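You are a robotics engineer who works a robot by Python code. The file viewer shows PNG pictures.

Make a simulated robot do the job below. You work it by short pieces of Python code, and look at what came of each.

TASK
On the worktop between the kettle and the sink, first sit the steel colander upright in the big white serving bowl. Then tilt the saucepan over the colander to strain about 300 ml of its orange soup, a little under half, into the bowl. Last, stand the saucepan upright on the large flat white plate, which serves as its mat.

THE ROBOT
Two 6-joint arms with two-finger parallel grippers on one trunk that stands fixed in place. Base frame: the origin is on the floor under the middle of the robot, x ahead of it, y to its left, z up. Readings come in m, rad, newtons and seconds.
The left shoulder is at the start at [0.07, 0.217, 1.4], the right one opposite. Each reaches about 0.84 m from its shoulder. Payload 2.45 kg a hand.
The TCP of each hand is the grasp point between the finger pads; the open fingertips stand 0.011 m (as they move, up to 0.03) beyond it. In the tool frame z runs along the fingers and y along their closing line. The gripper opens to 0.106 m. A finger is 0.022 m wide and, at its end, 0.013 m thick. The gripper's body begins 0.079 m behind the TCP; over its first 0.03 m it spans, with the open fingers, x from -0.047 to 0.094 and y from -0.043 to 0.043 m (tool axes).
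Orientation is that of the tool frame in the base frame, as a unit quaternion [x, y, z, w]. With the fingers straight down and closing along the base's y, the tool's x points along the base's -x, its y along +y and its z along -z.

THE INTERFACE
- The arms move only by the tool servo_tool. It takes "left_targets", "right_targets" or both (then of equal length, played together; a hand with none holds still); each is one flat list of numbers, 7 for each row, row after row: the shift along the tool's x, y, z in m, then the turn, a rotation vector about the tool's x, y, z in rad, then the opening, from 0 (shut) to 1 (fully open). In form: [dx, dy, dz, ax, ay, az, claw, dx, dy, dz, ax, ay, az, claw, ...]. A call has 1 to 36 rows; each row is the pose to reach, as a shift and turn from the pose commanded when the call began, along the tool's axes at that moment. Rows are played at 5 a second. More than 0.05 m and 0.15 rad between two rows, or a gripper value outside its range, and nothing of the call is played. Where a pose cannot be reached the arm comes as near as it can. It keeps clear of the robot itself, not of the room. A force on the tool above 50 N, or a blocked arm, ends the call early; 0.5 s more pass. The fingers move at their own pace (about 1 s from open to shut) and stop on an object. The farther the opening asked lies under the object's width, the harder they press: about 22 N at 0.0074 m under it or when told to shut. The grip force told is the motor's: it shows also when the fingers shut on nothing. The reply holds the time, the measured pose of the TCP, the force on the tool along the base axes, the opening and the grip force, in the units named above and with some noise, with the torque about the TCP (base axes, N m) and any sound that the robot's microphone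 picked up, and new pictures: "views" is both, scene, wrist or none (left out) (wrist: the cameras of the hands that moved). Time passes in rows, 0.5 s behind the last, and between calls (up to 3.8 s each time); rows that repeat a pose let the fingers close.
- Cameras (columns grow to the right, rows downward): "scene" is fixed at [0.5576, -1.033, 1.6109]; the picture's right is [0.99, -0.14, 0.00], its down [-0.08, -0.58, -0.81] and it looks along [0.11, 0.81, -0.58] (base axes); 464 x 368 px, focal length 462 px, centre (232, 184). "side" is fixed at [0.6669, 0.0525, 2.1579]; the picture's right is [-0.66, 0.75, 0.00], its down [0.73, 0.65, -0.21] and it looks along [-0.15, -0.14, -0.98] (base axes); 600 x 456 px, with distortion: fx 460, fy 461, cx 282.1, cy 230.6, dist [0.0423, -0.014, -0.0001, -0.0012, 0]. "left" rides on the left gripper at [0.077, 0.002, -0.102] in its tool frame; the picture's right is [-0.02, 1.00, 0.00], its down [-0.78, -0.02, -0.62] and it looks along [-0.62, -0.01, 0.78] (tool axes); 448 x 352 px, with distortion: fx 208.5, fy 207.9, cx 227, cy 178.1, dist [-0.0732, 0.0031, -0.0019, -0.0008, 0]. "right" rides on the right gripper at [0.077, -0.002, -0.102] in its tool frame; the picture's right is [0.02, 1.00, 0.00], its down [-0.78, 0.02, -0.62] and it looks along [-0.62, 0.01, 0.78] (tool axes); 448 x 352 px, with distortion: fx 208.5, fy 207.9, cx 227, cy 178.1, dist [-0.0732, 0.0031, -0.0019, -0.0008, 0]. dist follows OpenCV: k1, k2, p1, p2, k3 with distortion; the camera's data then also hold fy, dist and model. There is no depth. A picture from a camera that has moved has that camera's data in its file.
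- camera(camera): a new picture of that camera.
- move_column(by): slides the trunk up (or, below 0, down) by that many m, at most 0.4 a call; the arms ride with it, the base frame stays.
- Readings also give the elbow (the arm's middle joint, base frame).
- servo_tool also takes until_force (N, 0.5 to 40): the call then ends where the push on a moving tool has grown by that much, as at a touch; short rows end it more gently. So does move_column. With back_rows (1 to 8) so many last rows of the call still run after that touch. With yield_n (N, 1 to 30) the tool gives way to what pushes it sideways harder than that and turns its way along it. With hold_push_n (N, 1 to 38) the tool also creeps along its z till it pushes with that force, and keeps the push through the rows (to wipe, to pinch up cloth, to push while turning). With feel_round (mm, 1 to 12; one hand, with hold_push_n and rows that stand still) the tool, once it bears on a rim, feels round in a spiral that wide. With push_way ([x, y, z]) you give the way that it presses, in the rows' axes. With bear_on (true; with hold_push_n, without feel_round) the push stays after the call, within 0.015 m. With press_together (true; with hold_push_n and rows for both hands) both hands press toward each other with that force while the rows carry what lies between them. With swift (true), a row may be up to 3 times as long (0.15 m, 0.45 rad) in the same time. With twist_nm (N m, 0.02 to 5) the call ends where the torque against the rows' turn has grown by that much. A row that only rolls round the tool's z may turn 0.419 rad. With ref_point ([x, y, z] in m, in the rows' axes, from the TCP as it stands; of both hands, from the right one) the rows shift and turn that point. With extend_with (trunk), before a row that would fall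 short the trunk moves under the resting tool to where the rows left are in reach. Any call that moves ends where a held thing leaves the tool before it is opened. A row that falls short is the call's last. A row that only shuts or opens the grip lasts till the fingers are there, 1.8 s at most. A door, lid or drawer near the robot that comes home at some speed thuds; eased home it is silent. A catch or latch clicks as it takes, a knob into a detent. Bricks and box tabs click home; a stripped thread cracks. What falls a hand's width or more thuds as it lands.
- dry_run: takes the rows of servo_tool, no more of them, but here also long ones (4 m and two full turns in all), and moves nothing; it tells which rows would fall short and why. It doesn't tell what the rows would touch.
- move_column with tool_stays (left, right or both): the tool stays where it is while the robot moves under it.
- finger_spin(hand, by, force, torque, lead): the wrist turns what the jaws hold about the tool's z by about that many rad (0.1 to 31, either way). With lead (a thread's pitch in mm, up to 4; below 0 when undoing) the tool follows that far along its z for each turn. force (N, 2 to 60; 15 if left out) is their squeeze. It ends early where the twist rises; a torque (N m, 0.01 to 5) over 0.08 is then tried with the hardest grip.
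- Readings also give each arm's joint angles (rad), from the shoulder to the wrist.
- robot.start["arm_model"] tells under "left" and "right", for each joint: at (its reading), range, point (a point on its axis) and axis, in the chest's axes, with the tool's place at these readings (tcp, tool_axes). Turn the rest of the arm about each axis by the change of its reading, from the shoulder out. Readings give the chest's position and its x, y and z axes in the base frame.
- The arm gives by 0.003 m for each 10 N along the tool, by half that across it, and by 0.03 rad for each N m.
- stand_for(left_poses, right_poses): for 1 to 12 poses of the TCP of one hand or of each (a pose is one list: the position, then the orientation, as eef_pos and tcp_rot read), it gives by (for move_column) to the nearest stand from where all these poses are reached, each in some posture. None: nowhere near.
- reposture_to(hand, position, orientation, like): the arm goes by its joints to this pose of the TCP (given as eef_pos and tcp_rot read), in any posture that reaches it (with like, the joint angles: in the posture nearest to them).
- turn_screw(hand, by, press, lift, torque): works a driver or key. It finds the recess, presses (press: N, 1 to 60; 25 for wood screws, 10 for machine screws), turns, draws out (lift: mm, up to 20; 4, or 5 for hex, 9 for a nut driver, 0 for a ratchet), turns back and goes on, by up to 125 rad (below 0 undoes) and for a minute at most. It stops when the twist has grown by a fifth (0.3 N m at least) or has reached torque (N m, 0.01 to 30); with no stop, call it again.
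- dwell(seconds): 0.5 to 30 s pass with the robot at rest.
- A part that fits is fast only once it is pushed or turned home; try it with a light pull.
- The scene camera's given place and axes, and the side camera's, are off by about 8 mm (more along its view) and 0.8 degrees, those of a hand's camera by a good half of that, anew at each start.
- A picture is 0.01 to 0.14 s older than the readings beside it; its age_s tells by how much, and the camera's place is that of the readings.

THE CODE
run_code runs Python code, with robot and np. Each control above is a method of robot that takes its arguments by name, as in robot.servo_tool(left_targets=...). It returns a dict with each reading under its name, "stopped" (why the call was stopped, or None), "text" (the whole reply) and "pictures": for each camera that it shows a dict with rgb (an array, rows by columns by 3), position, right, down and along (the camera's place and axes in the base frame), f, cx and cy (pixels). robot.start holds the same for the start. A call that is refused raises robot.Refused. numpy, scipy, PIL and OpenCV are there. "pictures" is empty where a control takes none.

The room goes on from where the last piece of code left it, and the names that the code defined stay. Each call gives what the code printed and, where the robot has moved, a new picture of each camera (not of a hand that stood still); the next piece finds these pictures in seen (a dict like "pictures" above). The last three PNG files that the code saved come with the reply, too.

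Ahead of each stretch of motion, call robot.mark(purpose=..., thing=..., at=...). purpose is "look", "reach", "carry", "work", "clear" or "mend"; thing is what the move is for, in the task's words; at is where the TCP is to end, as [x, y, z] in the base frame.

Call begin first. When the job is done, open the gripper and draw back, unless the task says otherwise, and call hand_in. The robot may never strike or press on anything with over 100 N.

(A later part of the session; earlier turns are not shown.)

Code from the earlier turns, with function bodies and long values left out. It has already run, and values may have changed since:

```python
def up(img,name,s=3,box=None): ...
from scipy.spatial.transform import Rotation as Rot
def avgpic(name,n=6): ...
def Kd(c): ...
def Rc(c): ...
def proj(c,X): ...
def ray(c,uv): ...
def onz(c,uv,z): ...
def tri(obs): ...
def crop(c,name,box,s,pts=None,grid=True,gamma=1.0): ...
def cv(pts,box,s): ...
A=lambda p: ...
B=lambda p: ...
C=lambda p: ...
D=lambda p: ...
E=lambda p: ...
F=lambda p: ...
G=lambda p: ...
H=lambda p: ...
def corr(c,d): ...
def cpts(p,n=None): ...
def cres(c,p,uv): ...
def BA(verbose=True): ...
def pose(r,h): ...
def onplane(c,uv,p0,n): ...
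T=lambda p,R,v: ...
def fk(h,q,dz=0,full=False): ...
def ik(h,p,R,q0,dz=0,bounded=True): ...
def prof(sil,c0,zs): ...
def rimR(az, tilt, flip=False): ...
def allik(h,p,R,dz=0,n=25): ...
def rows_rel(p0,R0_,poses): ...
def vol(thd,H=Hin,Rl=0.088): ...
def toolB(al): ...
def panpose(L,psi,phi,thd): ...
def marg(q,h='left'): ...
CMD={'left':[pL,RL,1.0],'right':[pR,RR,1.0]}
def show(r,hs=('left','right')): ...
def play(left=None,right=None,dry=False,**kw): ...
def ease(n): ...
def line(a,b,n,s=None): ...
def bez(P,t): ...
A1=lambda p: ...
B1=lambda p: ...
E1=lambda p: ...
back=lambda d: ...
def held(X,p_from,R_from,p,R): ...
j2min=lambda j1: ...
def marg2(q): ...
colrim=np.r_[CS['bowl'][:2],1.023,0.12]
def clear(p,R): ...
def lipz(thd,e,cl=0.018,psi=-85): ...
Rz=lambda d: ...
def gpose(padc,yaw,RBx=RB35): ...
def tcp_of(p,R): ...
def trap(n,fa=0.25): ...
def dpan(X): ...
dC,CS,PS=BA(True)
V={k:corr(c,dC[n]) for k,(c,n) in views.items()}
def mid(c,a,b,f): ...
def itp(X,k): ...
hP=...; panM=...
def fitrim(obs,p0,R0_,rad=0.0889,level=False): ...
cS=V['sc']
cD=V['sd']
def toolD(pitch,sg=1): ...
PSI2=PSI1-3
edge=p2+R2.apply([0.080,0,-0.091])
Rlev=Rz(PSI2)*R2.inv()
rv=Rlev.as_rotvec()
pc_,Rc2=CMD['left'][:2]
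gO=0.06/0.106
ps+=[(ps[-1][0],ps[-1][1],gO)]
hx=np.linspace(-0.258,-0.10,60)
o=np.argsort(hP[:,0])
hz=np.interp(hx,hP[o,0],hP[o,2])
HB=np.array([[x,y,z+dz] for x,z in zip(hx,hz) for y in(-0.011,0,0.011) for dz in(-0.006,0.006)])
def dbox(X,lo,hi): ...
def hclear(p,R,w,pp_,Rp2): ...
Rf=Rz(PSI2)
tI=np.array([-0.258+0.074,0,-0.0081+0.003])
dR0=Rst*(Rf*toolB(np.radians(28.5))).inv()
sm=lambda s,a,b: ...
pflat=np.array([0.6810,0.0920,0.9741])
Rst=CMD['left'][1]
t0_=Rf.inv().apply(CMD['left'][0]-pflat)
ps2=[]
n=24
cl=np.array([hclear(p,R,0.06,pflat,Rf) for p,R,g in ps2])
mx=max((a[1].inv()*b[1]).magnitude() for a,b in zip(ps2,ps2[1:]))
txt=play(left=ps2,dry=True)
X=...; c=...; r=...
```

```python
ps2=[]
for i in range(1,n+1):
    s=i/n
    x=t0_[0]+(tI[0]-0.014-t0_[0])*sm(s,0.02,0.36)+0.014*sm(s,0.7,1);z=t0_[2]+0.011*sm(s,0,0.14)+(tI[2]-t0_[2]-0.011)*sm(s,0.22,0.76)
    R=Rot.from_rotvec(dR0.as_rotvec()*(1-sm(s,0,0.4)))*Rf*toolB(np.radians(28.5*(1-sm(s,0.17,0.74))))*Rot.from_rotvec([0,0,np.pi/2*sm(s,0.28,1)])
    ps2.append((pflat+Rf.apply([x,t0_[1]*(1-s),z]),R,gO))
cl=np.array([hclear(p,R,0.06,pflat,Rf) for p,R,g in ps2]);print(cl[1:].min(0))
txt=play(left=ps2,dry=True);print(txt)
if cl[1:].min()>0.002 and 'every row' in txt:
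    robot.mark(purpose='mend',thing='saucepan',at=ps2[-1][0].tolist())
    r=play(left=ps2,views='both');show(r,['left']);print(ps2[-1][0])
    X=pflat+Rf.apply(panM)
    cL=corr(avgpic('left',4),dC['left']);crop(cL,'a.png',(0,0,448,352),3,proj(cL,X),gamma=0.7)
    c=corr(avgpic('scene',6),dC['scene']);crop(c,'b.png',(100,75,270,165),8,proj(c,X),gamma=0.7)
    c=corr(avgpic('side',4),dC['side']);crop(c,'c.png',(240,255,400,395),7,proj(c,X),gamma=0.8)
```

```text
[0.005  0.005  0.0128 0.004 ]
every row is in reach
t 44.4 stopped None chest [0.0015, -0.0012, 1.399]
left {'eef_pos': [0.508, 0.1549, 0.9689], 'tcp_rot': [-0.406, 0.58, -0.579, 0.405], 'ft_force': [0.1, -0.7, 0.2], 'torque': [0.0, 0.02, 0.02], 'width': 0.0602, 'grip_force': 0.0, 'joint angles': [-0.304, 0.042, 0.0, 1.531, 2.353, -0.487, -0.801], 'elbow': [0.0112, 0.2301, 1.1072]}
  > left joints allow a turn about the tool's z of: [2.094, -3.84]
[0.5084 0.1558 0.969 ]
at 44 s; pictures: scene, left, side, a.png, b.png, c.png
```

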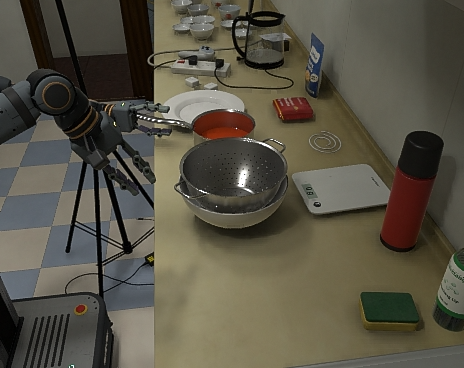

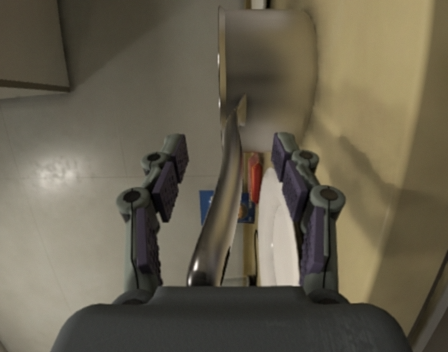

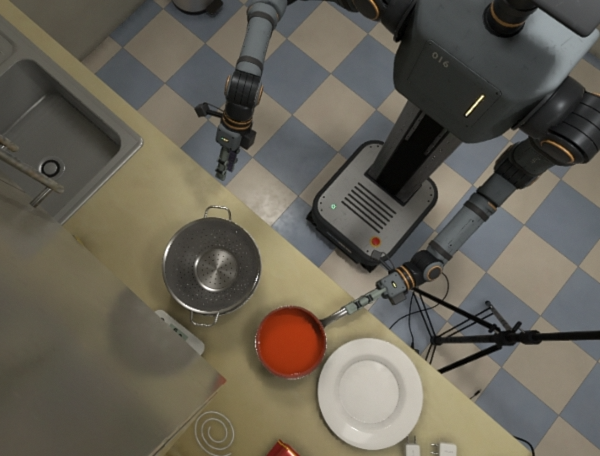

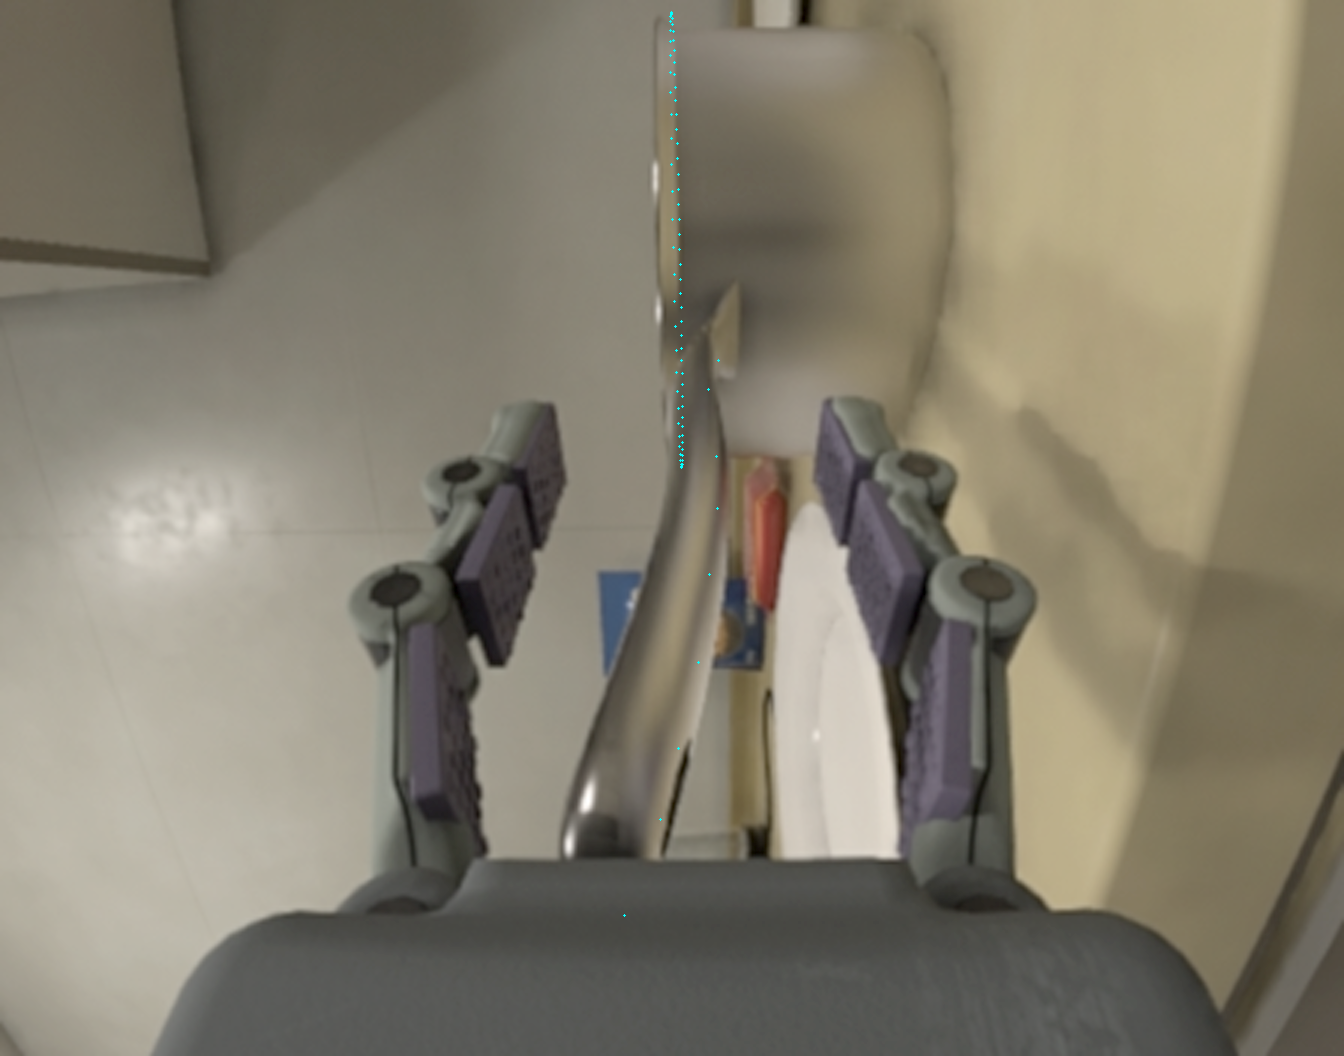

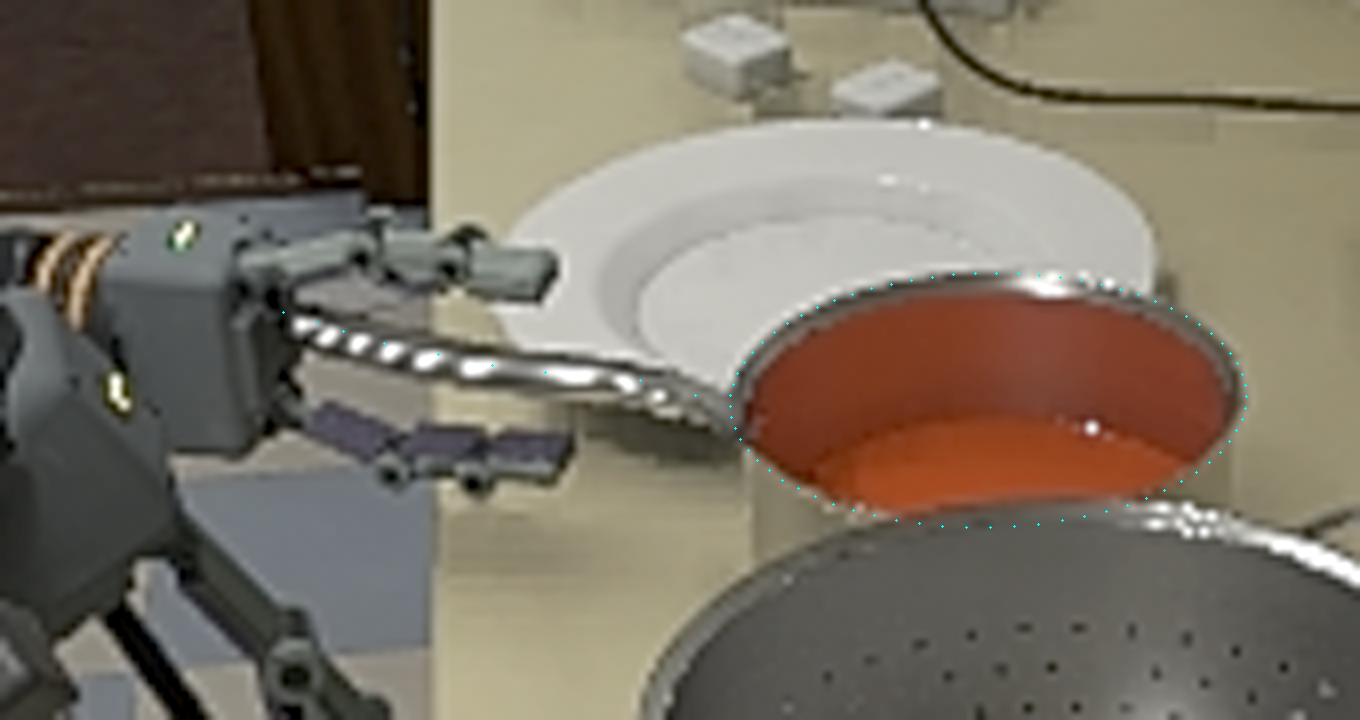

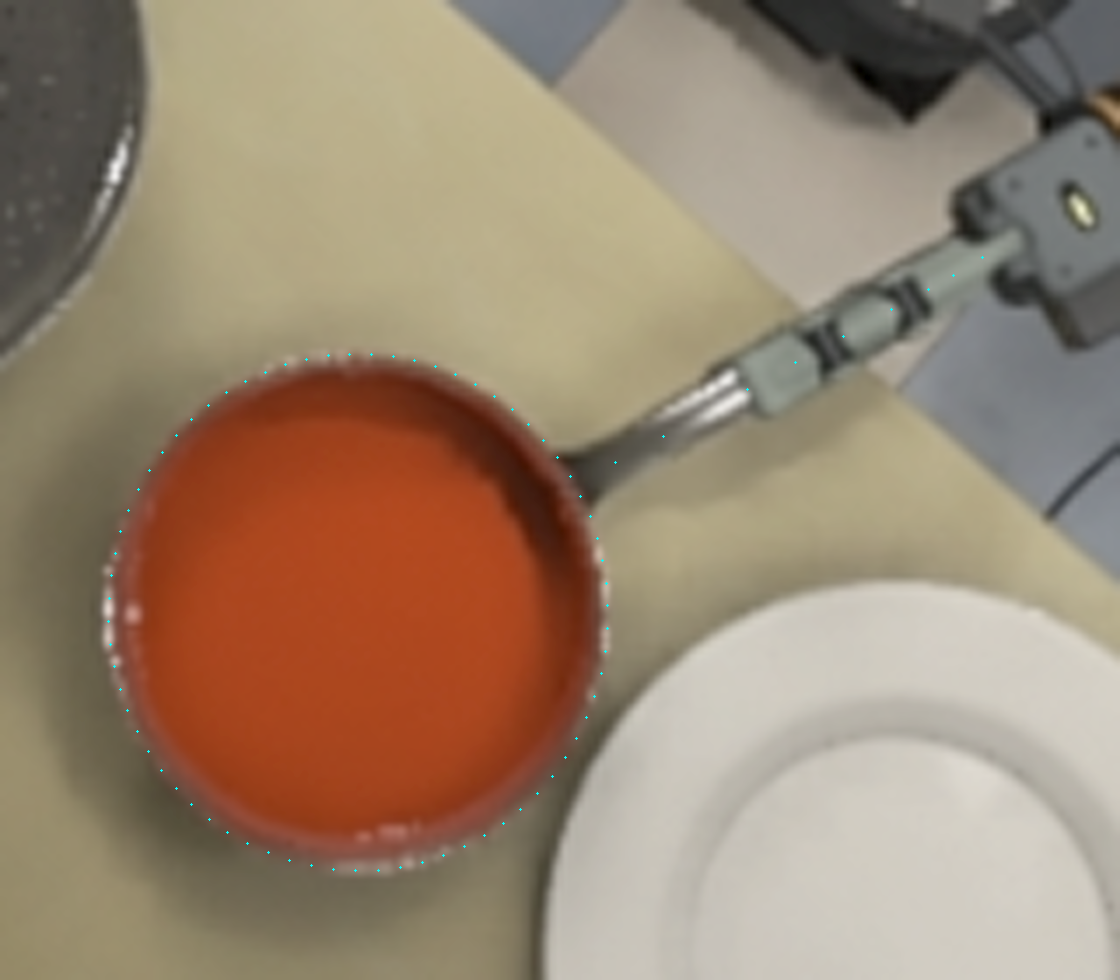

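```python
pm,Rm=pose(r,'left')
print(proj(cL,pm+Rm.apply([[0,0,0.03],[0,0,-0.03],[0,0,-0.065],[0,0,-0.07],[0,0,-0.075],[0.029,0,-0.079],[0.02,0,-0.079]]))*3)
for nm,uv in (('top',[(690,335),(675,400),(668,470),(655,540),(630,620),(600,700),(572,790),(560,840)]),('bot',[(712,335),(718,400),(727,470),(726,540),(717,620),(700,700),(678,790),(662,850)])):
    X=onplane(cL,G(uv),pm,Rm.apply([1,0,0]));print(nm,(Rm.inv().apply(X-pm)[:,1:]*[-1,1]).round(4).tolist())
for uv in [(655,215),(953,215)]:
    v=ray(cL,G(uv))[0];o_=cL['position'][:2]-pflat[:2];rad=0.0885 if uv[0]<700 else 0.081
    t=np.roots([v[:2]@v[:2],2*o_@v[:2],o_@o_-rad**2]).min();print(cL['position']+v*t)
print('cab corner',tri([(cL,G((209,273))),(V['sd'],H((565,952)))]))
c=corr(avgpic('scene',10),dC['scene']);crop(c,'b.png',(115,95,175,140),20,proj(c,pm+Rm.apply([[0,-0.012,z] for z in (-0.079,-0.074,-0.069)])),gamma=0.55)
```

```text
[[694.6675 436.9321]
 [698.9849 621.6196]
 [703.574  833.7067]
 [704.4378 876.0314]
 [705.3634 922.4804]
 [708.2658 834.9721]
 [707.4656 885.5469]]
top [[0.0007, 0.0964], [0.0049, 0.0497], [0.006, 0.0156], [0.0079, -0.0088], [0.0112, -0.0295], [0.0144, -0.0453], [0.0165, -0.0593], [0.0171, -0.0658]]
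bot [[-0.0064, 0.0961], [-0.0063, 0.0493], [-0.0069, 0.0152], [-0.0054, -0.0091], [-0.0029, -0.0297], [0.0001, -0.0454], [0.0031, -0.0593], [0.0049, -0.067]]
[0.5927 0.0868 0.9793]
[0.6002 0.0862 0.8866]
cab corner (array([0.8078, 0.0552, 1.2852]), [array([-2.4, -9.3]), array([6.3, 7.5])])
at 44 s; pictures: b.png
```

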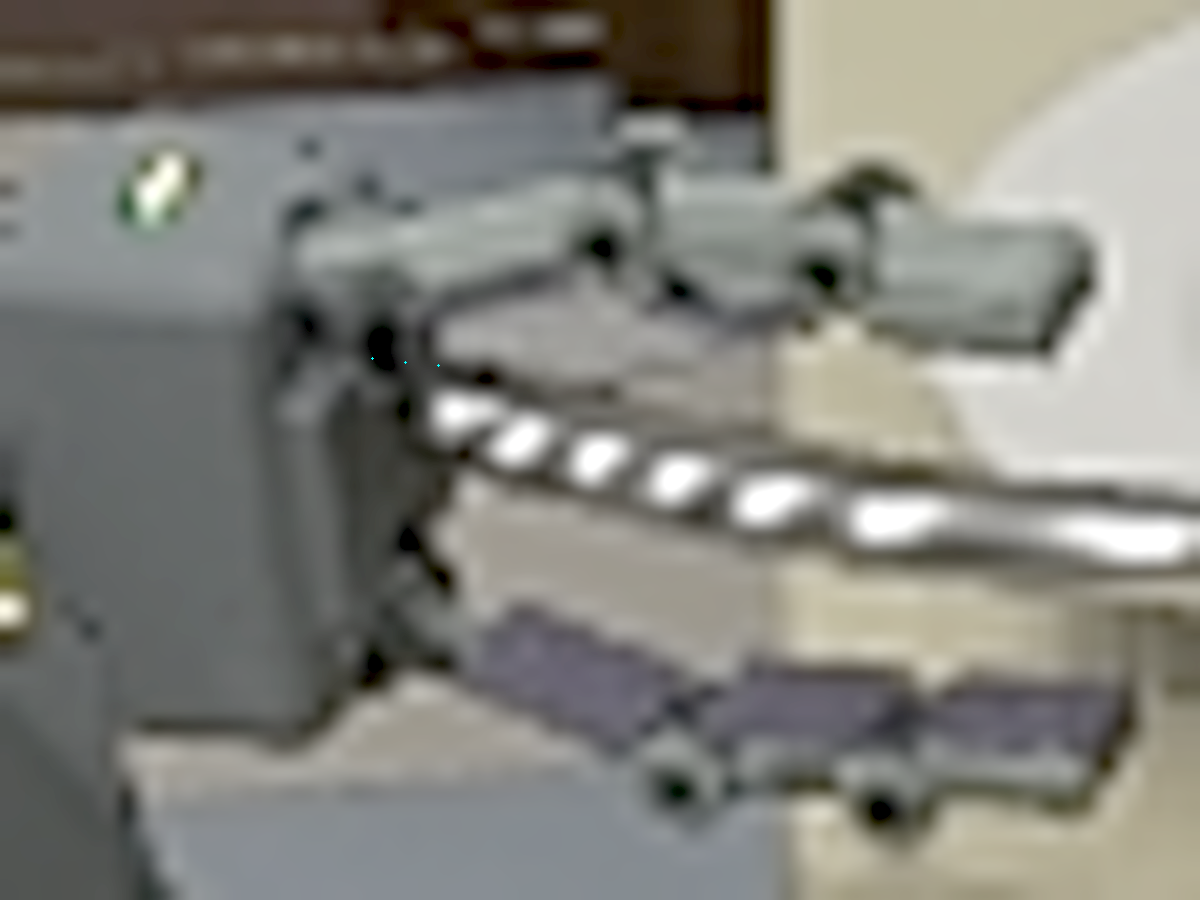

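```python
p0,R0c,_=CMD['left']
pD=p0+Rf.apply([0.0045,0,0.001]);RD=Rf*toolD(-2.0)
ps=line(CMD['left'],(pD,RD,0.028/0.106),3)+[(pD,RD,0.0)]*2
robot.mark(purpose='mend',thing='saucepan',at=pD.tolist())
r=play(left=ps,views='both');show(r,['left']);rD=r
crop(r['pictures']['left'],'c.png',(90,0,370,320),3.5,None,gamma=0.7)
if not r['stopped'] and 0.010<r['left_width']<0.028:
    robot.mark(purpose='carry',thing='saucepan',at=[0.62,0.03,1.24])
    ps=line(CMD['left'],(pD+[0,0,0.022],Rf*toolD(-5.5),0.0),7)
    r=play(left=ps+[ps[-1]]*4,views='both');show(r,['left'])
pm,Rm=pose(r,'left');X=held(pflat+Rf.apply(panM),*pose(rD,'left'),pm,Rm)
cL=corr(r['pictures']['left'],dC['left']);crop(cL,'a.png',(90,0,370,320),3.5,None,gamma=0.7)
c=corr(avgpic('scene',6),dC['scene']);crop(c,'b.png',(100,65,270,155),8,proj(c,X),gamma=0.7)
```

```text
t 46.8 stopped None chest [0.0034, -0.0013, 1.398]
left {'eef_pos': [0.5141, 0.1539, 0.9678], 'tcp_rot': [0.406, -0.579, 0.581, -0.404], 'ft_force': [-0.3, -0.4, -3.2], 'mean force': [0.3, -0.7, -0.52], 'torque': [0.28, 0.8, -0.09], 'width': 0.0148, 'grip_force': 21.8, 'joint angles': [-0.29, 0.038, 0.0, 1.515, 2.36, -0.494, -0.808], 'elbow': [0.0142, 0.2286, 1.1082]}
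  > left joints allow a turn about the tool's z of: [2.094, -3.84]
t 49.6 stopped None chest [0.0048, -0.0013, 1.3998]
left {'eef_pos': [0.5127, 0.1562, 0.9902], 'tcp_rot': [0.389, -0.555, 0.601, -0.423], 'ft_force': [0.0, 0.4, -12.5], 'mean force': [0.17, 0.35, -12.24], 'torque': [0.79, 1.96, 0.09], 'width': 0.0214, 'grip_force': 21.1, 'joint angles': [-0.298, 0.038, 0.0, 1.539, 2.456, -0.539, -0.89], 'elbow': [0.0101, 0.2282, 1.1071]}
  > left joints allow a turn about the tool's z of: [2.094, -3.84]
at 50 s; pictures: scene, left, side, c.png, a.png, b.png
```

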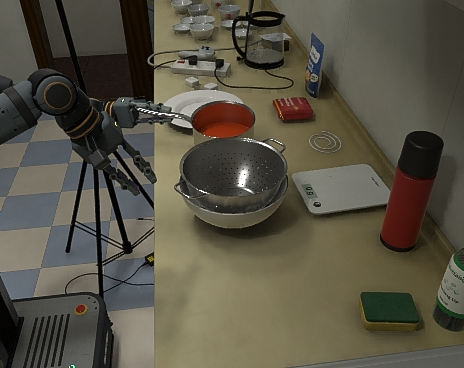

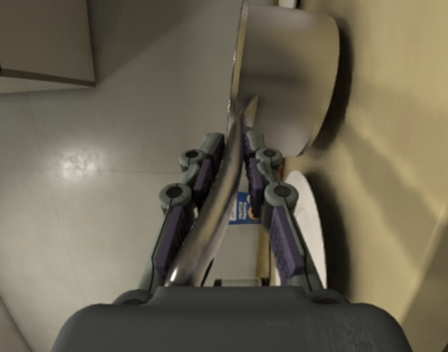

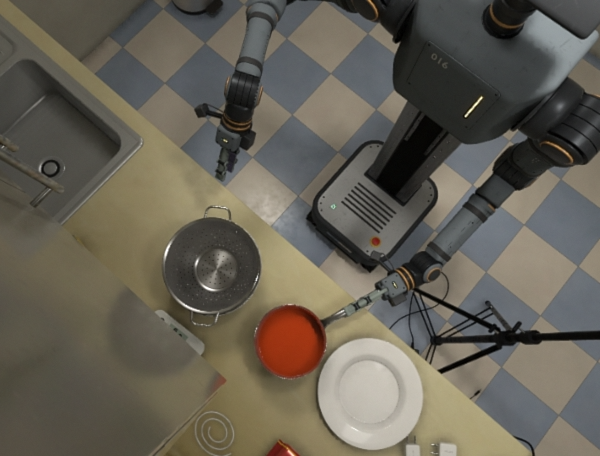

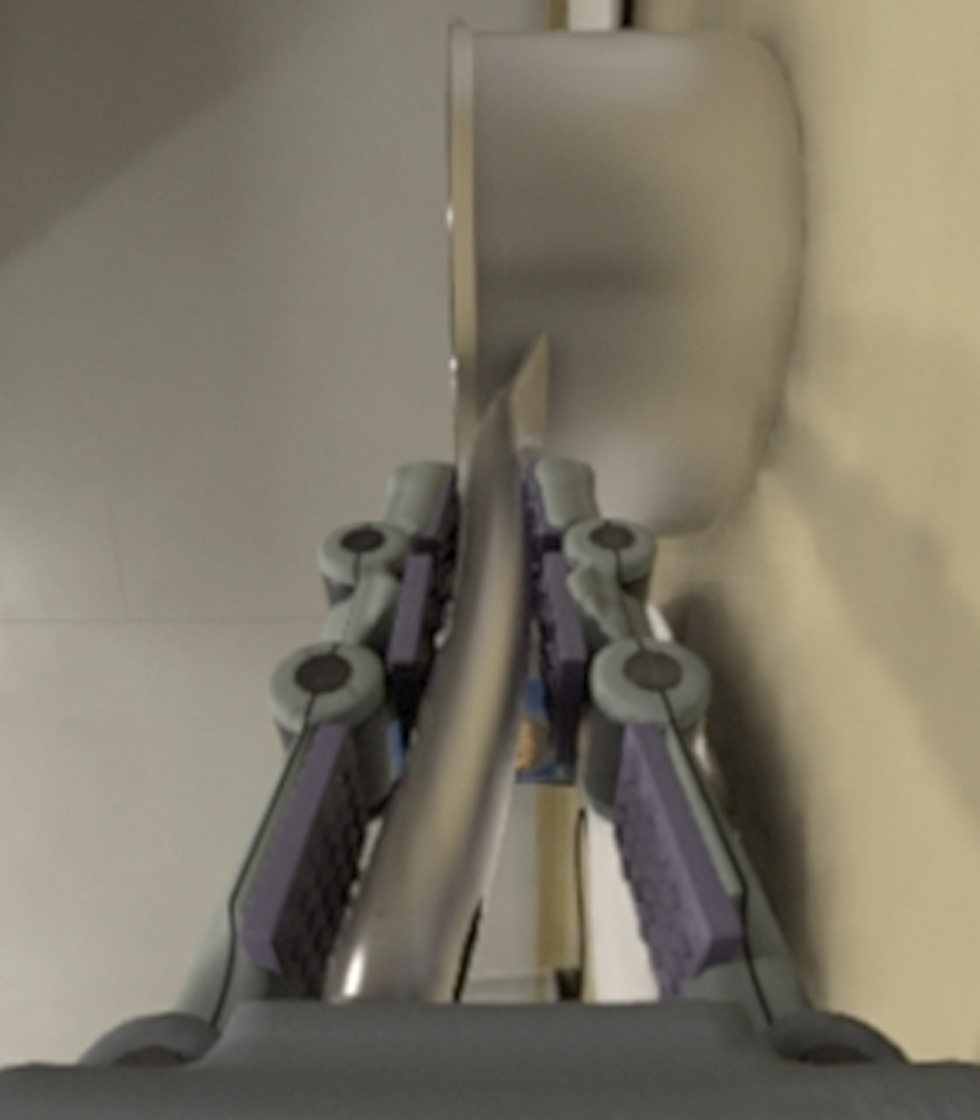

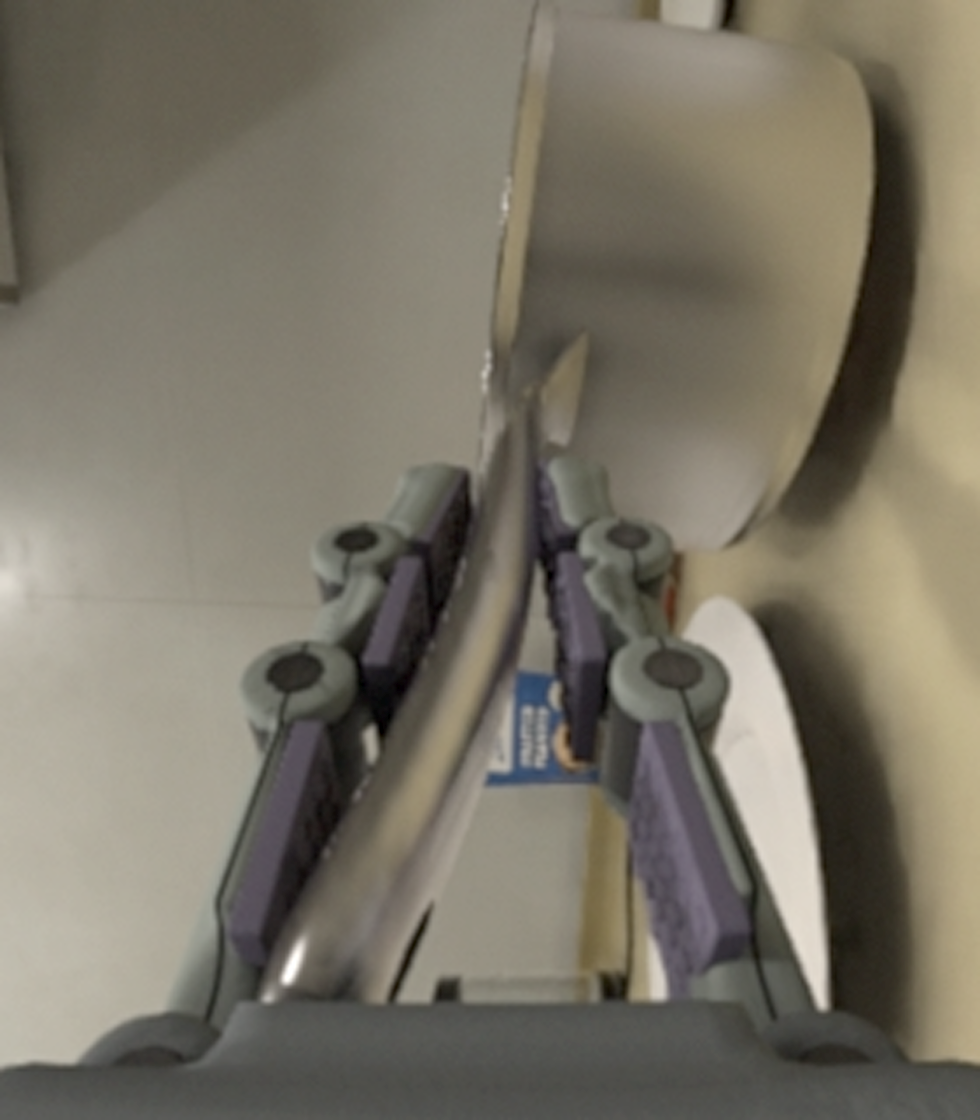

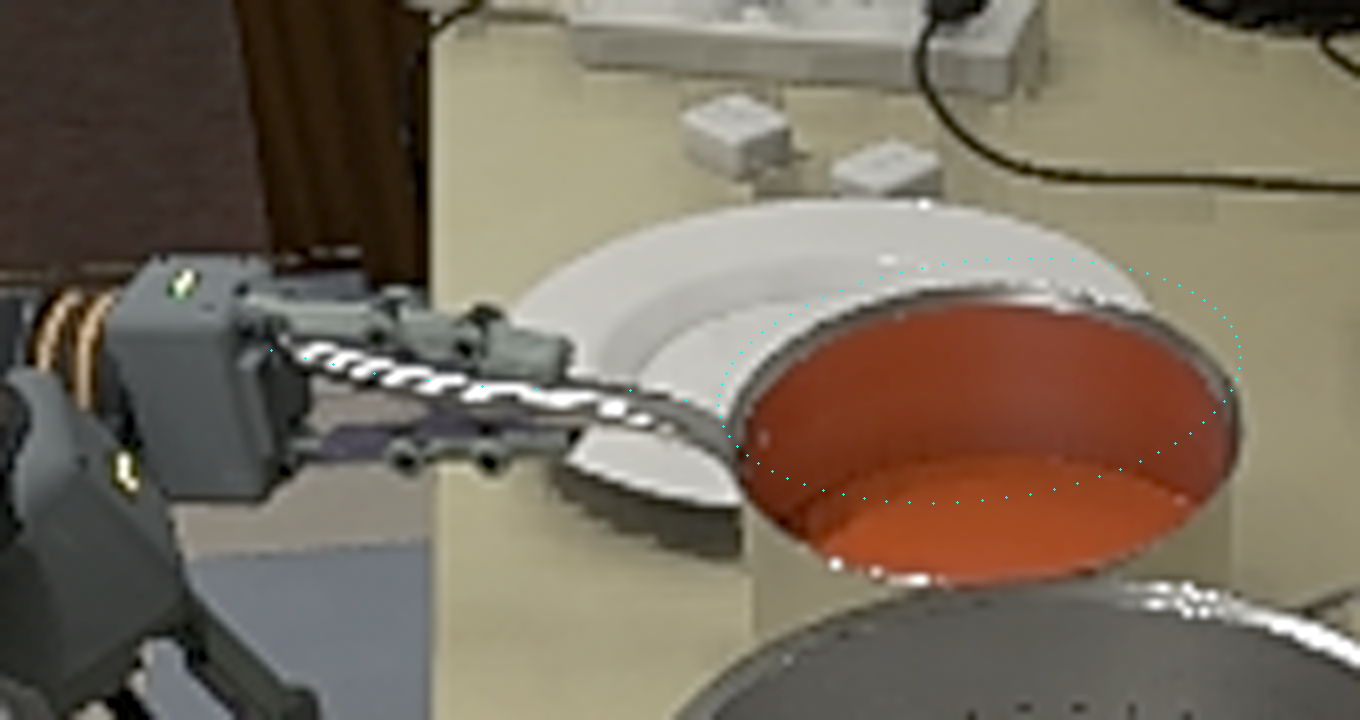

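```python
cDn=corr(avgpic('side',4),dC['side']);cSn=corr(avgpic('scene',4),dC['scene']);cLn=corr(avgpic('left',4),dC['left'])
obs=[(cS,cv([(728,435),(760,378),(850,313),(990,284),(1110,303),(1200,355),(1241,425),(1215,490),(1140,548),(1040,581),(940,587),(830,565),(755,505)],(100,65),8)),
     (cL,cv([(533,15),(521,80),(506,180),(493,280),(484,370),(479,440)],(90,0),3.5)+[1.7+2.7,0])]
p3,R3,e=fitrim(obs,pflat+[0,0,0.017],Rf);print(p3,np.degrees((Rf.inv()*R3).as_rotvec()),e)
print('tool vs cmd',pm-CMD['left'][0],np.degrees((Rf.inv()*Rm*CMD['left'][1].inv()*Rf).as_rotvec()))
X=p3+R3.apply(np.r_[panM,cpts([0,0,-0.091,0.08],40)])
crop(cDn,'c.png',(240,255,400,395),7,proj(cDn,X[:81]),gamma=0.8)
crop(cLn,'a.png',(90,0,370,320),3.5,proj(cLn,X),gamma=0.7)
d=np.abs(cLn['rgb'].astype(int)-cL['rgb']).max(2);print('diff',d.mean(),(d>30).sum())
print(robot.camera(camera='left')['text'])
```

```text
[0.679  0.0833 0.996 ] [ 6.0038 -0.4782  0.    ] 0.5290236272640383
tool vs cmd [ 0.0001  0.0019 -0.0018] [0.1083 0.8644 0.4755]
diff 4.952833299512987 0
taken
at 50 s; pictures: c.png, a.png
```

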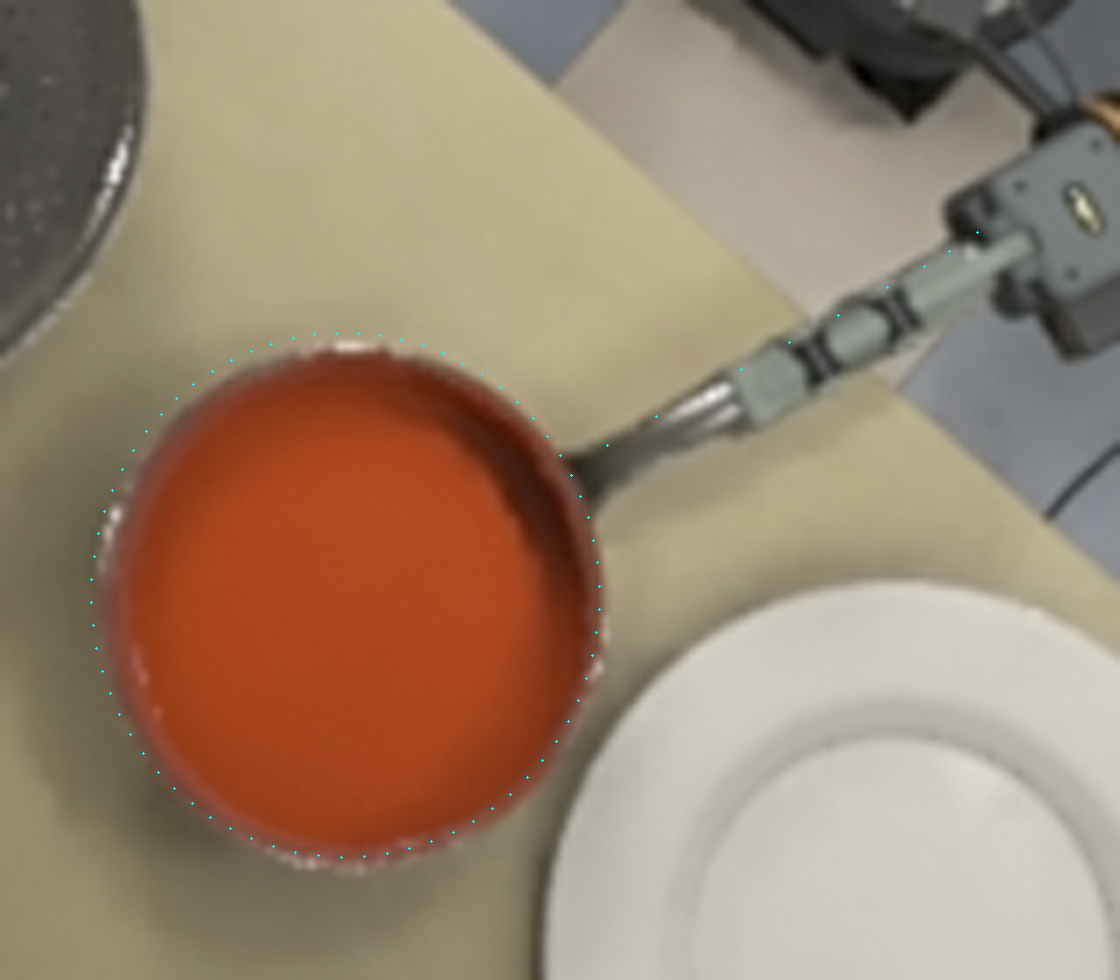

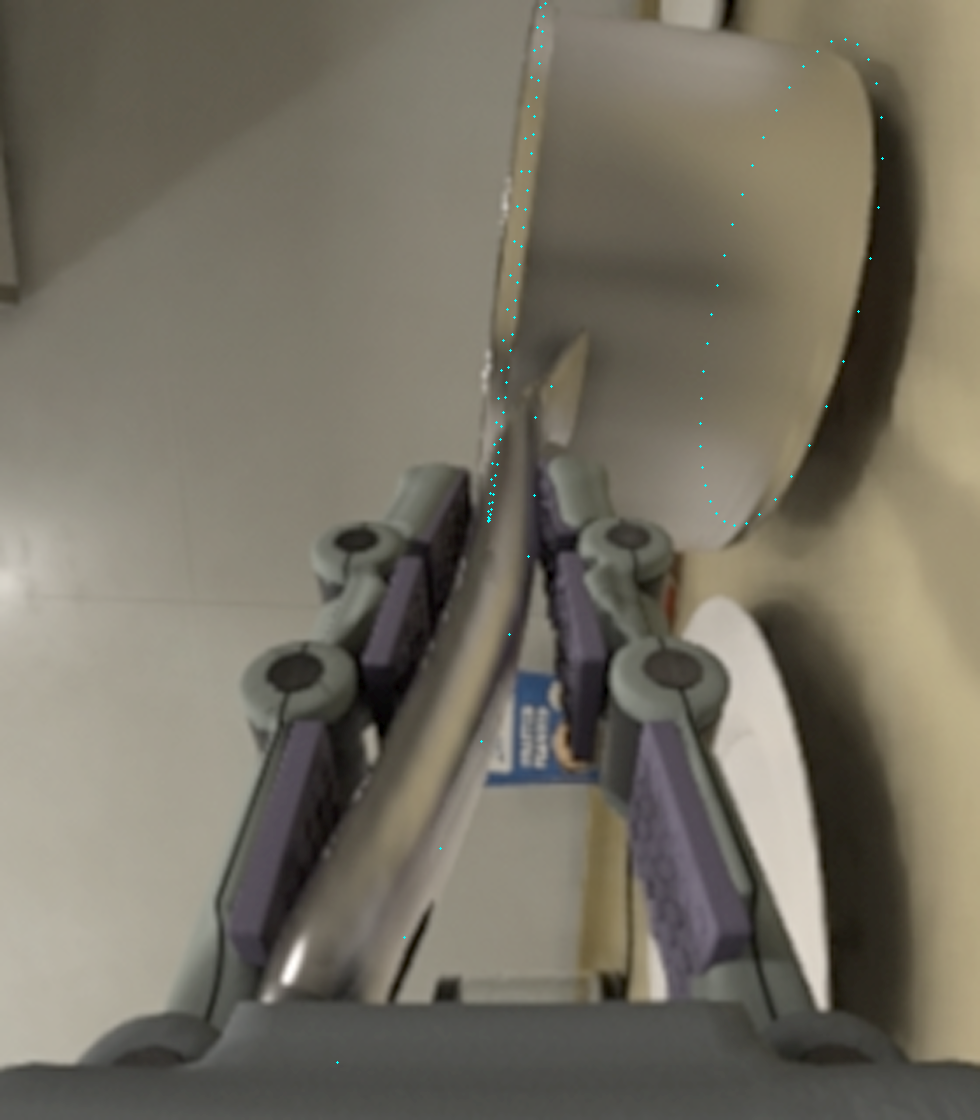

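```python
obs3=[obs[0],(cD,cv([(98,600),(115,510),(170,418),(255,358),(350,342),(455,366),(545,435),(598,535),(606,635),(570,745),(480,835),(355,871),(240,845),(150,772),(108,685)],(240,255),7))]
p3,R3,e=fitrim(obs3,pflat+[0,0,0.017],Rf);print(p3,np.degrees((Rf.inv()*R3).as_rotvec()),e)
print('in tool',Rm.inv().apply(p3-pm),Rm.inv().apply(p3+R3.apply(hP)-pm))
X=p3+R3.apply(np.r_[panM,cpts([0,0,-0.091,0.078],40)])
crop(cLn,'a.png',(90,0,370,320),3.5,proj(cLn,X),gamma=0.7)
crop(cSn,'b.png',(100,65,270,155),8,proj(cSn,X[:81]),gamma=0.7)
c=corr(avgpic('right',6),dC['right']);crop(c,'c.png',(90,160,300,310),6,proj(c,X),gamma=0.6)
```

```text
[0.6802 0.0878 0.9935] [ 5.8446 -0.2917  0.    ] 0.47466151432943565
in tool [0.0076 0.0113 0.1805] [[ 0.0054  0.016   0.0733]
 [ 0.0056  0.0111  0.0536]
 [ 0.0052  0.0089  0.0187]
 [ 0.0051  0.0068 -0.0012]
 [ 0.0051  0.0032 -0.021 ]
 [ 0.0052 -0.0006 -0.0407]
 [ 0.0054 -0.0047 -0.0555]
 [ 0.0055 -0.0076 -0.0653]
 [ 0.0067 -0.0119 -0.0767]]
at 50 s; pictures: a.png, b.png, c.png
```

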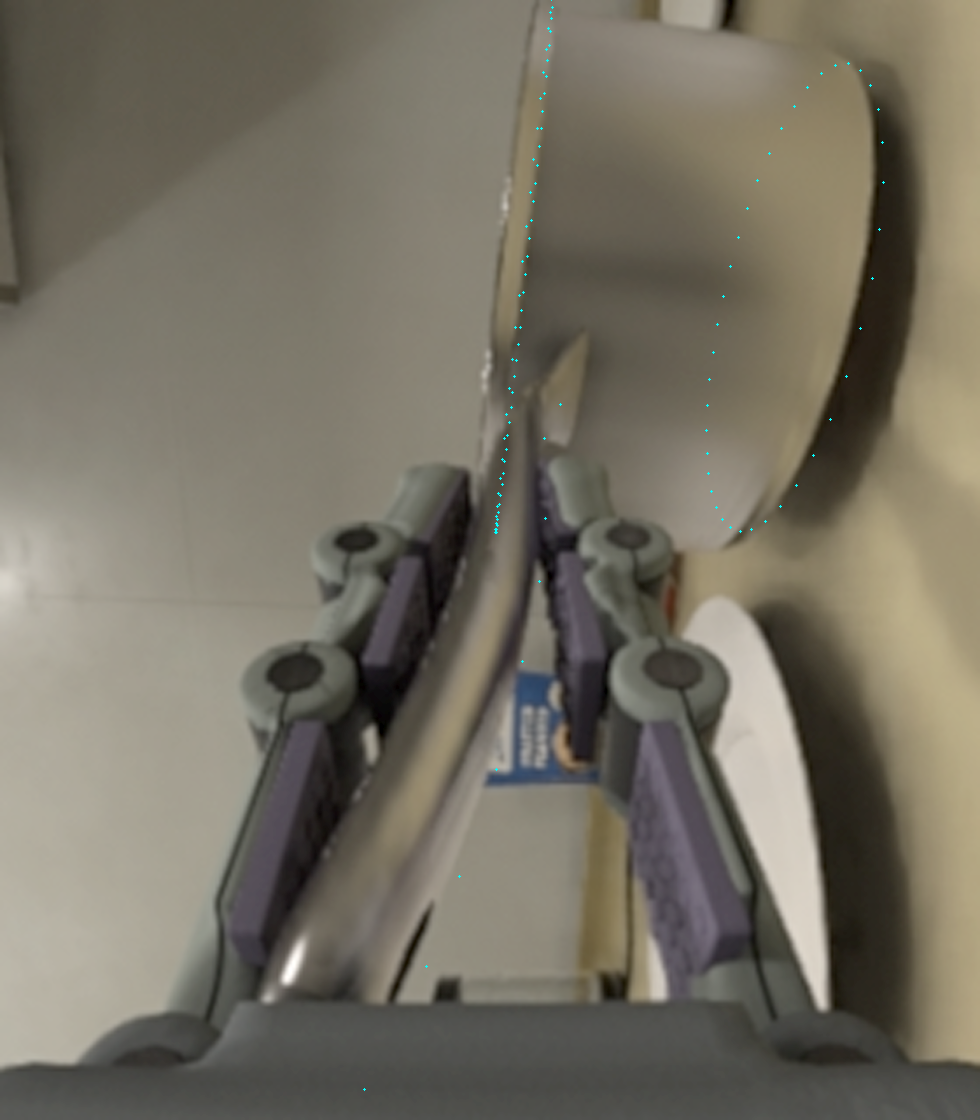

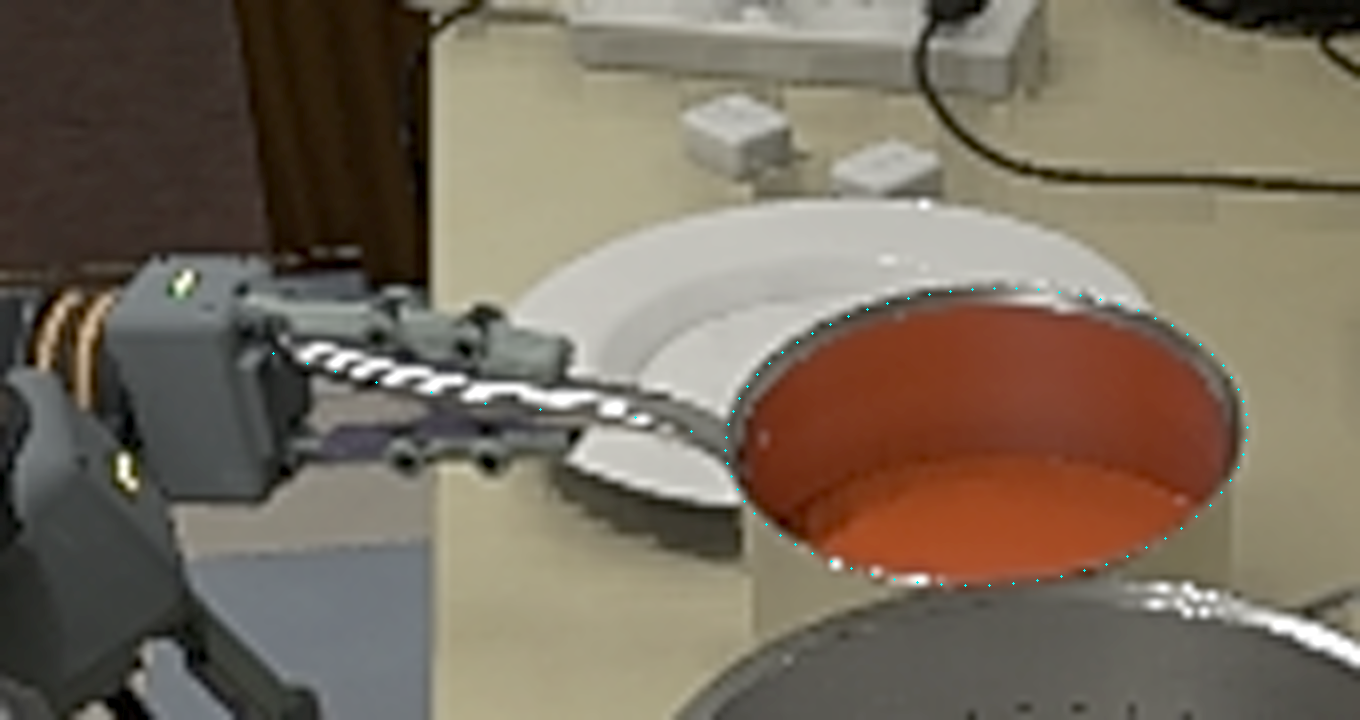

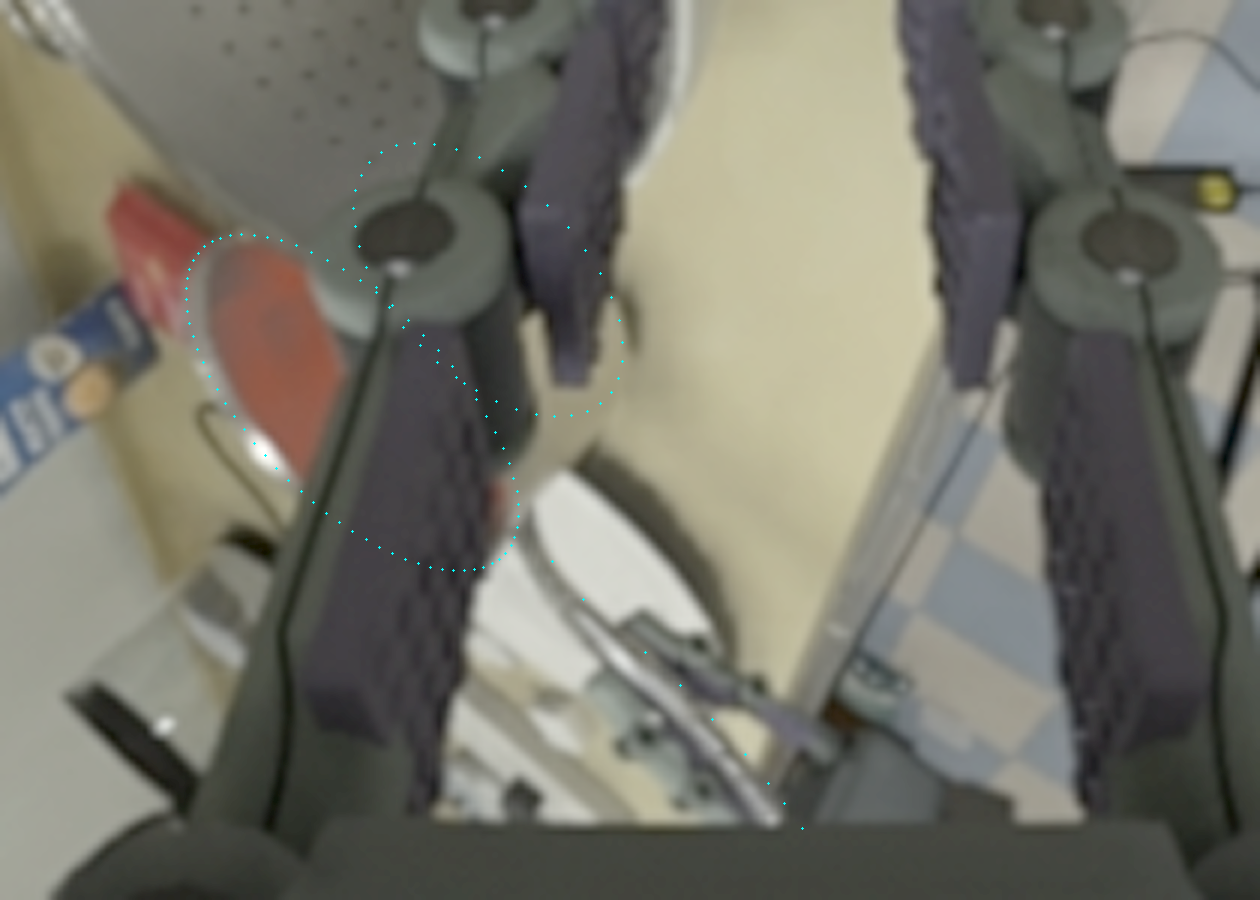

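```python
Rpan=Rz(-21.5)*(Rf.inv()*R3);ppan=p3+[0,0,0.003]
Rrel=Rm.inv()*Rpan;prel=Rm.inv().apply(ppan-pm)     # pan in measured tool frame
Lref=cLn
def pan_of(r): 
    p,R=pose(r,'left');return p+R.apply(prel),R*Rrel
def tcp_for(p,R,droop=0.0):
    Rt=R*Rrel.inv();pt=p-Rt.apply(prel)
    return pt,Rot.from_rotvec(-np.radians(droop)*R.apply([0,1,0]))*Rt,0.0
def paninfo(p,R):
    n=R.apply([0,0,1]);d=np.array([0,0,-1.])+n*n[2];d/=np.linalg.norm(d)
    return dict(tilt=round(float(np.degrees(np.arccos(n[2]))),2),az=round(float(np.degrees(np.arctan2(n[1],n[0]))),1),lip=(p+d*0.089).round(4).tolist(),clear=round(float(clear(p,R)),4))
PS_=-79;aP=np.radians(PS_);Lxy=colrim[:2]-0.012*np.array([np.cos(aP),np.sin(aP)])
lz=lambda t:np.interp(t,[20,30,40,50],[1.114,1.104,1.094,1.084])
pourpose=lambda t:panpose(np.r_[Lxy,lz(t)],aP,0,t)
pe,Re=pourpose(28)
off0=CMD['left'][0]-pm;dRc=CMD['left'][1]*Rm.inv()
n=30;ps=[];info=[]
mj=lambda s:s**3*(10-15*s+6*s*s)
for s in trap(n,0.4):
    pc=bez([ppan,ppan+[0,0,0.12],ppan+[-0.005,0.0,0.165],pe+[-0.005,0.09,0.012],pe],s)
    R=Rz(-21.5+(PS_+21.5)*sm(s,-0.0,1.0))*Rot.from_rotvec([0,np.radians(28*sm(s,0.55,1.25)/sm(1,0.55,1.25)),0])*Rot.from_rotvec((Rf.inv()*R3).as_rotvec()*(1-sm(s,0,0.35)))
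    pt,Rt,_=tcp_for(pc,R,0.8*s);ps.append((pt+off0*[1-s,1-s,1],Rot.from_rotvec(dRc.as_rotvec()*(1-s))*Rt,0.0));info.append(paninfo(pc,R))
for i in info[::2]+info[-1:]: print(i)
P_=np.array([p[0] for p in ps]);print('step',np.linalg.norm(np.diff(P_,axis=0),axis=1).max(),'acc',np.linalg.norm(np.diff(P_,2,axis=0),axis=1).max()*25)
txt=play(left=ps+[tcp_for(*pourpose(t),0.6) for t in (35,40,45,48,50,52)],dry=True);print(txt)
q=np.array(r['left_joint angles'])
for w in ps[::3]+[tcp_for(*pourpose(t),0.6) for t in (28,40,50)]:
    q,e=ik('left',w[0],w[1],q);print(q.round(2),round(e,4))
```

```text
code40:11: RuntimeWarning: invalid value encountered in divide
  n=R.apply([0,0,1]);d=np.array([0,0,-1.])+n*n[2];d/=np.linalg.norm(d)
code40:12: RuntimeWarning: invalid value encountered in arccos
  return dict(tilt=round(float(np.degrees(np.arccos(n[2]))),2),az=round(float(np.degrees(np.arctan2(n[1],n[0]))),1),lip=(p+d*0.089).round(4).tolist(),clear=round(float(clear(p,R)),4))
{'tilt': 5.85, 'az': -114.4, 'lip': [0.6437, 0.0071, 0.9876], 'clear': 0.0711}
{'tilt': 5.84, 'az': -114.4, 'lip': [0.6437, 0.0071, 0.9914], 'clear': 0.0693}
{'tilt': 5.68, 'az': -114.6, 'lip': [0.6433, 0.0072, 1.0046], 'clear': 0.0645}
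{'tilt': 4.85, 'az': -115.7, 'lip': [0.6414, 0.0076, 1.0294], 'clear': 0.0621}
{'tilt': 2.93, 'az': -119.0, 'lip': [0.6359, 0.0083, 1.0628], 'clear': 0.0618}
{'tilt': 0.64, 'az': -125.2, 'lip': [0.6255, 0.0084, 1.0967], 'clear': 0.0557}
{'tilt': 0.0, 'az': 0.0, 'lip': [nan, nan, nan], 'clear': 0.0451}
{'tilt': 0.0, 'az': 0.0, 'lip': [nan, nan, nan], 'clear': 0.0366}
{'tilt': 0.85, 'az': -59.7, 'lip': [0.7085, -0.0459, 1.1474], 'clear': 0.0332}
{'tilt': 5.98, 'az': -68.1, 'lip': [0.6915, -0.0807, 1.144], 'clear': 0.0298}
{'tilt': 13.51, 'az': -74.3, 'lip': [0.6781, -0.114, 1.1327], 'clear': 0.0234}
{'tilt': 20.44, 'az': -77.6, 'lip': [0.671, -0.1405, 1.1205], 'clear': 0.0203}
{'tilt': 25.09, 'az': -78.8, 'lip': [0.6687, -0.1579, 1.1117], 'clear': 0.02}
{'tilt': 27.35, 'az': -79.0, 'lip': [0.6685, -0.1665, 1.1073], 'clear': 0.0205}
{'tilt': 27.98, 'az': -79.0, 'lip': [0.6685, -0.1689, 1.106], 'clear': 0.0207}
{'tilt': 28.0, 'az': -79.0, 'lip': [0.6685, -0.169, 1.106], 'clear': 0.0207}
step 0.020707576191173742 acc 0.09777942379861573
every row is in reach
[-0.29  0.04  0.    1.52  2.47 -0.56 -0.9 ] 0.0
[-0.3   0.04  0.    1.56  2.44 -0.54 -0.87] 0.0
[-0.33  0.07  0.    1.68  2.33 -0.48 -0.69] 0.0
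[-0.32  0.22  0.    1.81  2.17 -0.46 -0.31] 0.0
[-0.2   0.43  0.    1.78  2.16 -0.6  -0.05] 0.0
[ 0.04  0.47  0.    1.57  2.12 -0.93  0.08] 0.0
[ 0.31  0.41  0.    1.4   1.89 -1.23  0.26] 0.0
[ 0.54  0.29  0.    1.36  1.56 -1.45  0.46] 0.0
[ 0.65  0.17  0.    1.37  1.32 -1.55  0.57] 0.0
[ 0.68  0.12  0.    1.38  1.23 -1.59  0.61] 0.0
[ 0.68  0.12  0.    1.38  1.22 -1.59  0.61] 0.0
[ 0.83 -0.01  0.    1.38  0.93 -1.76  0.72] 0.0
[ 0.97 -0.15  0.    1.28  0.67 -1.86  0.75] 0.0
at 50 s; pictures: scene, side
```

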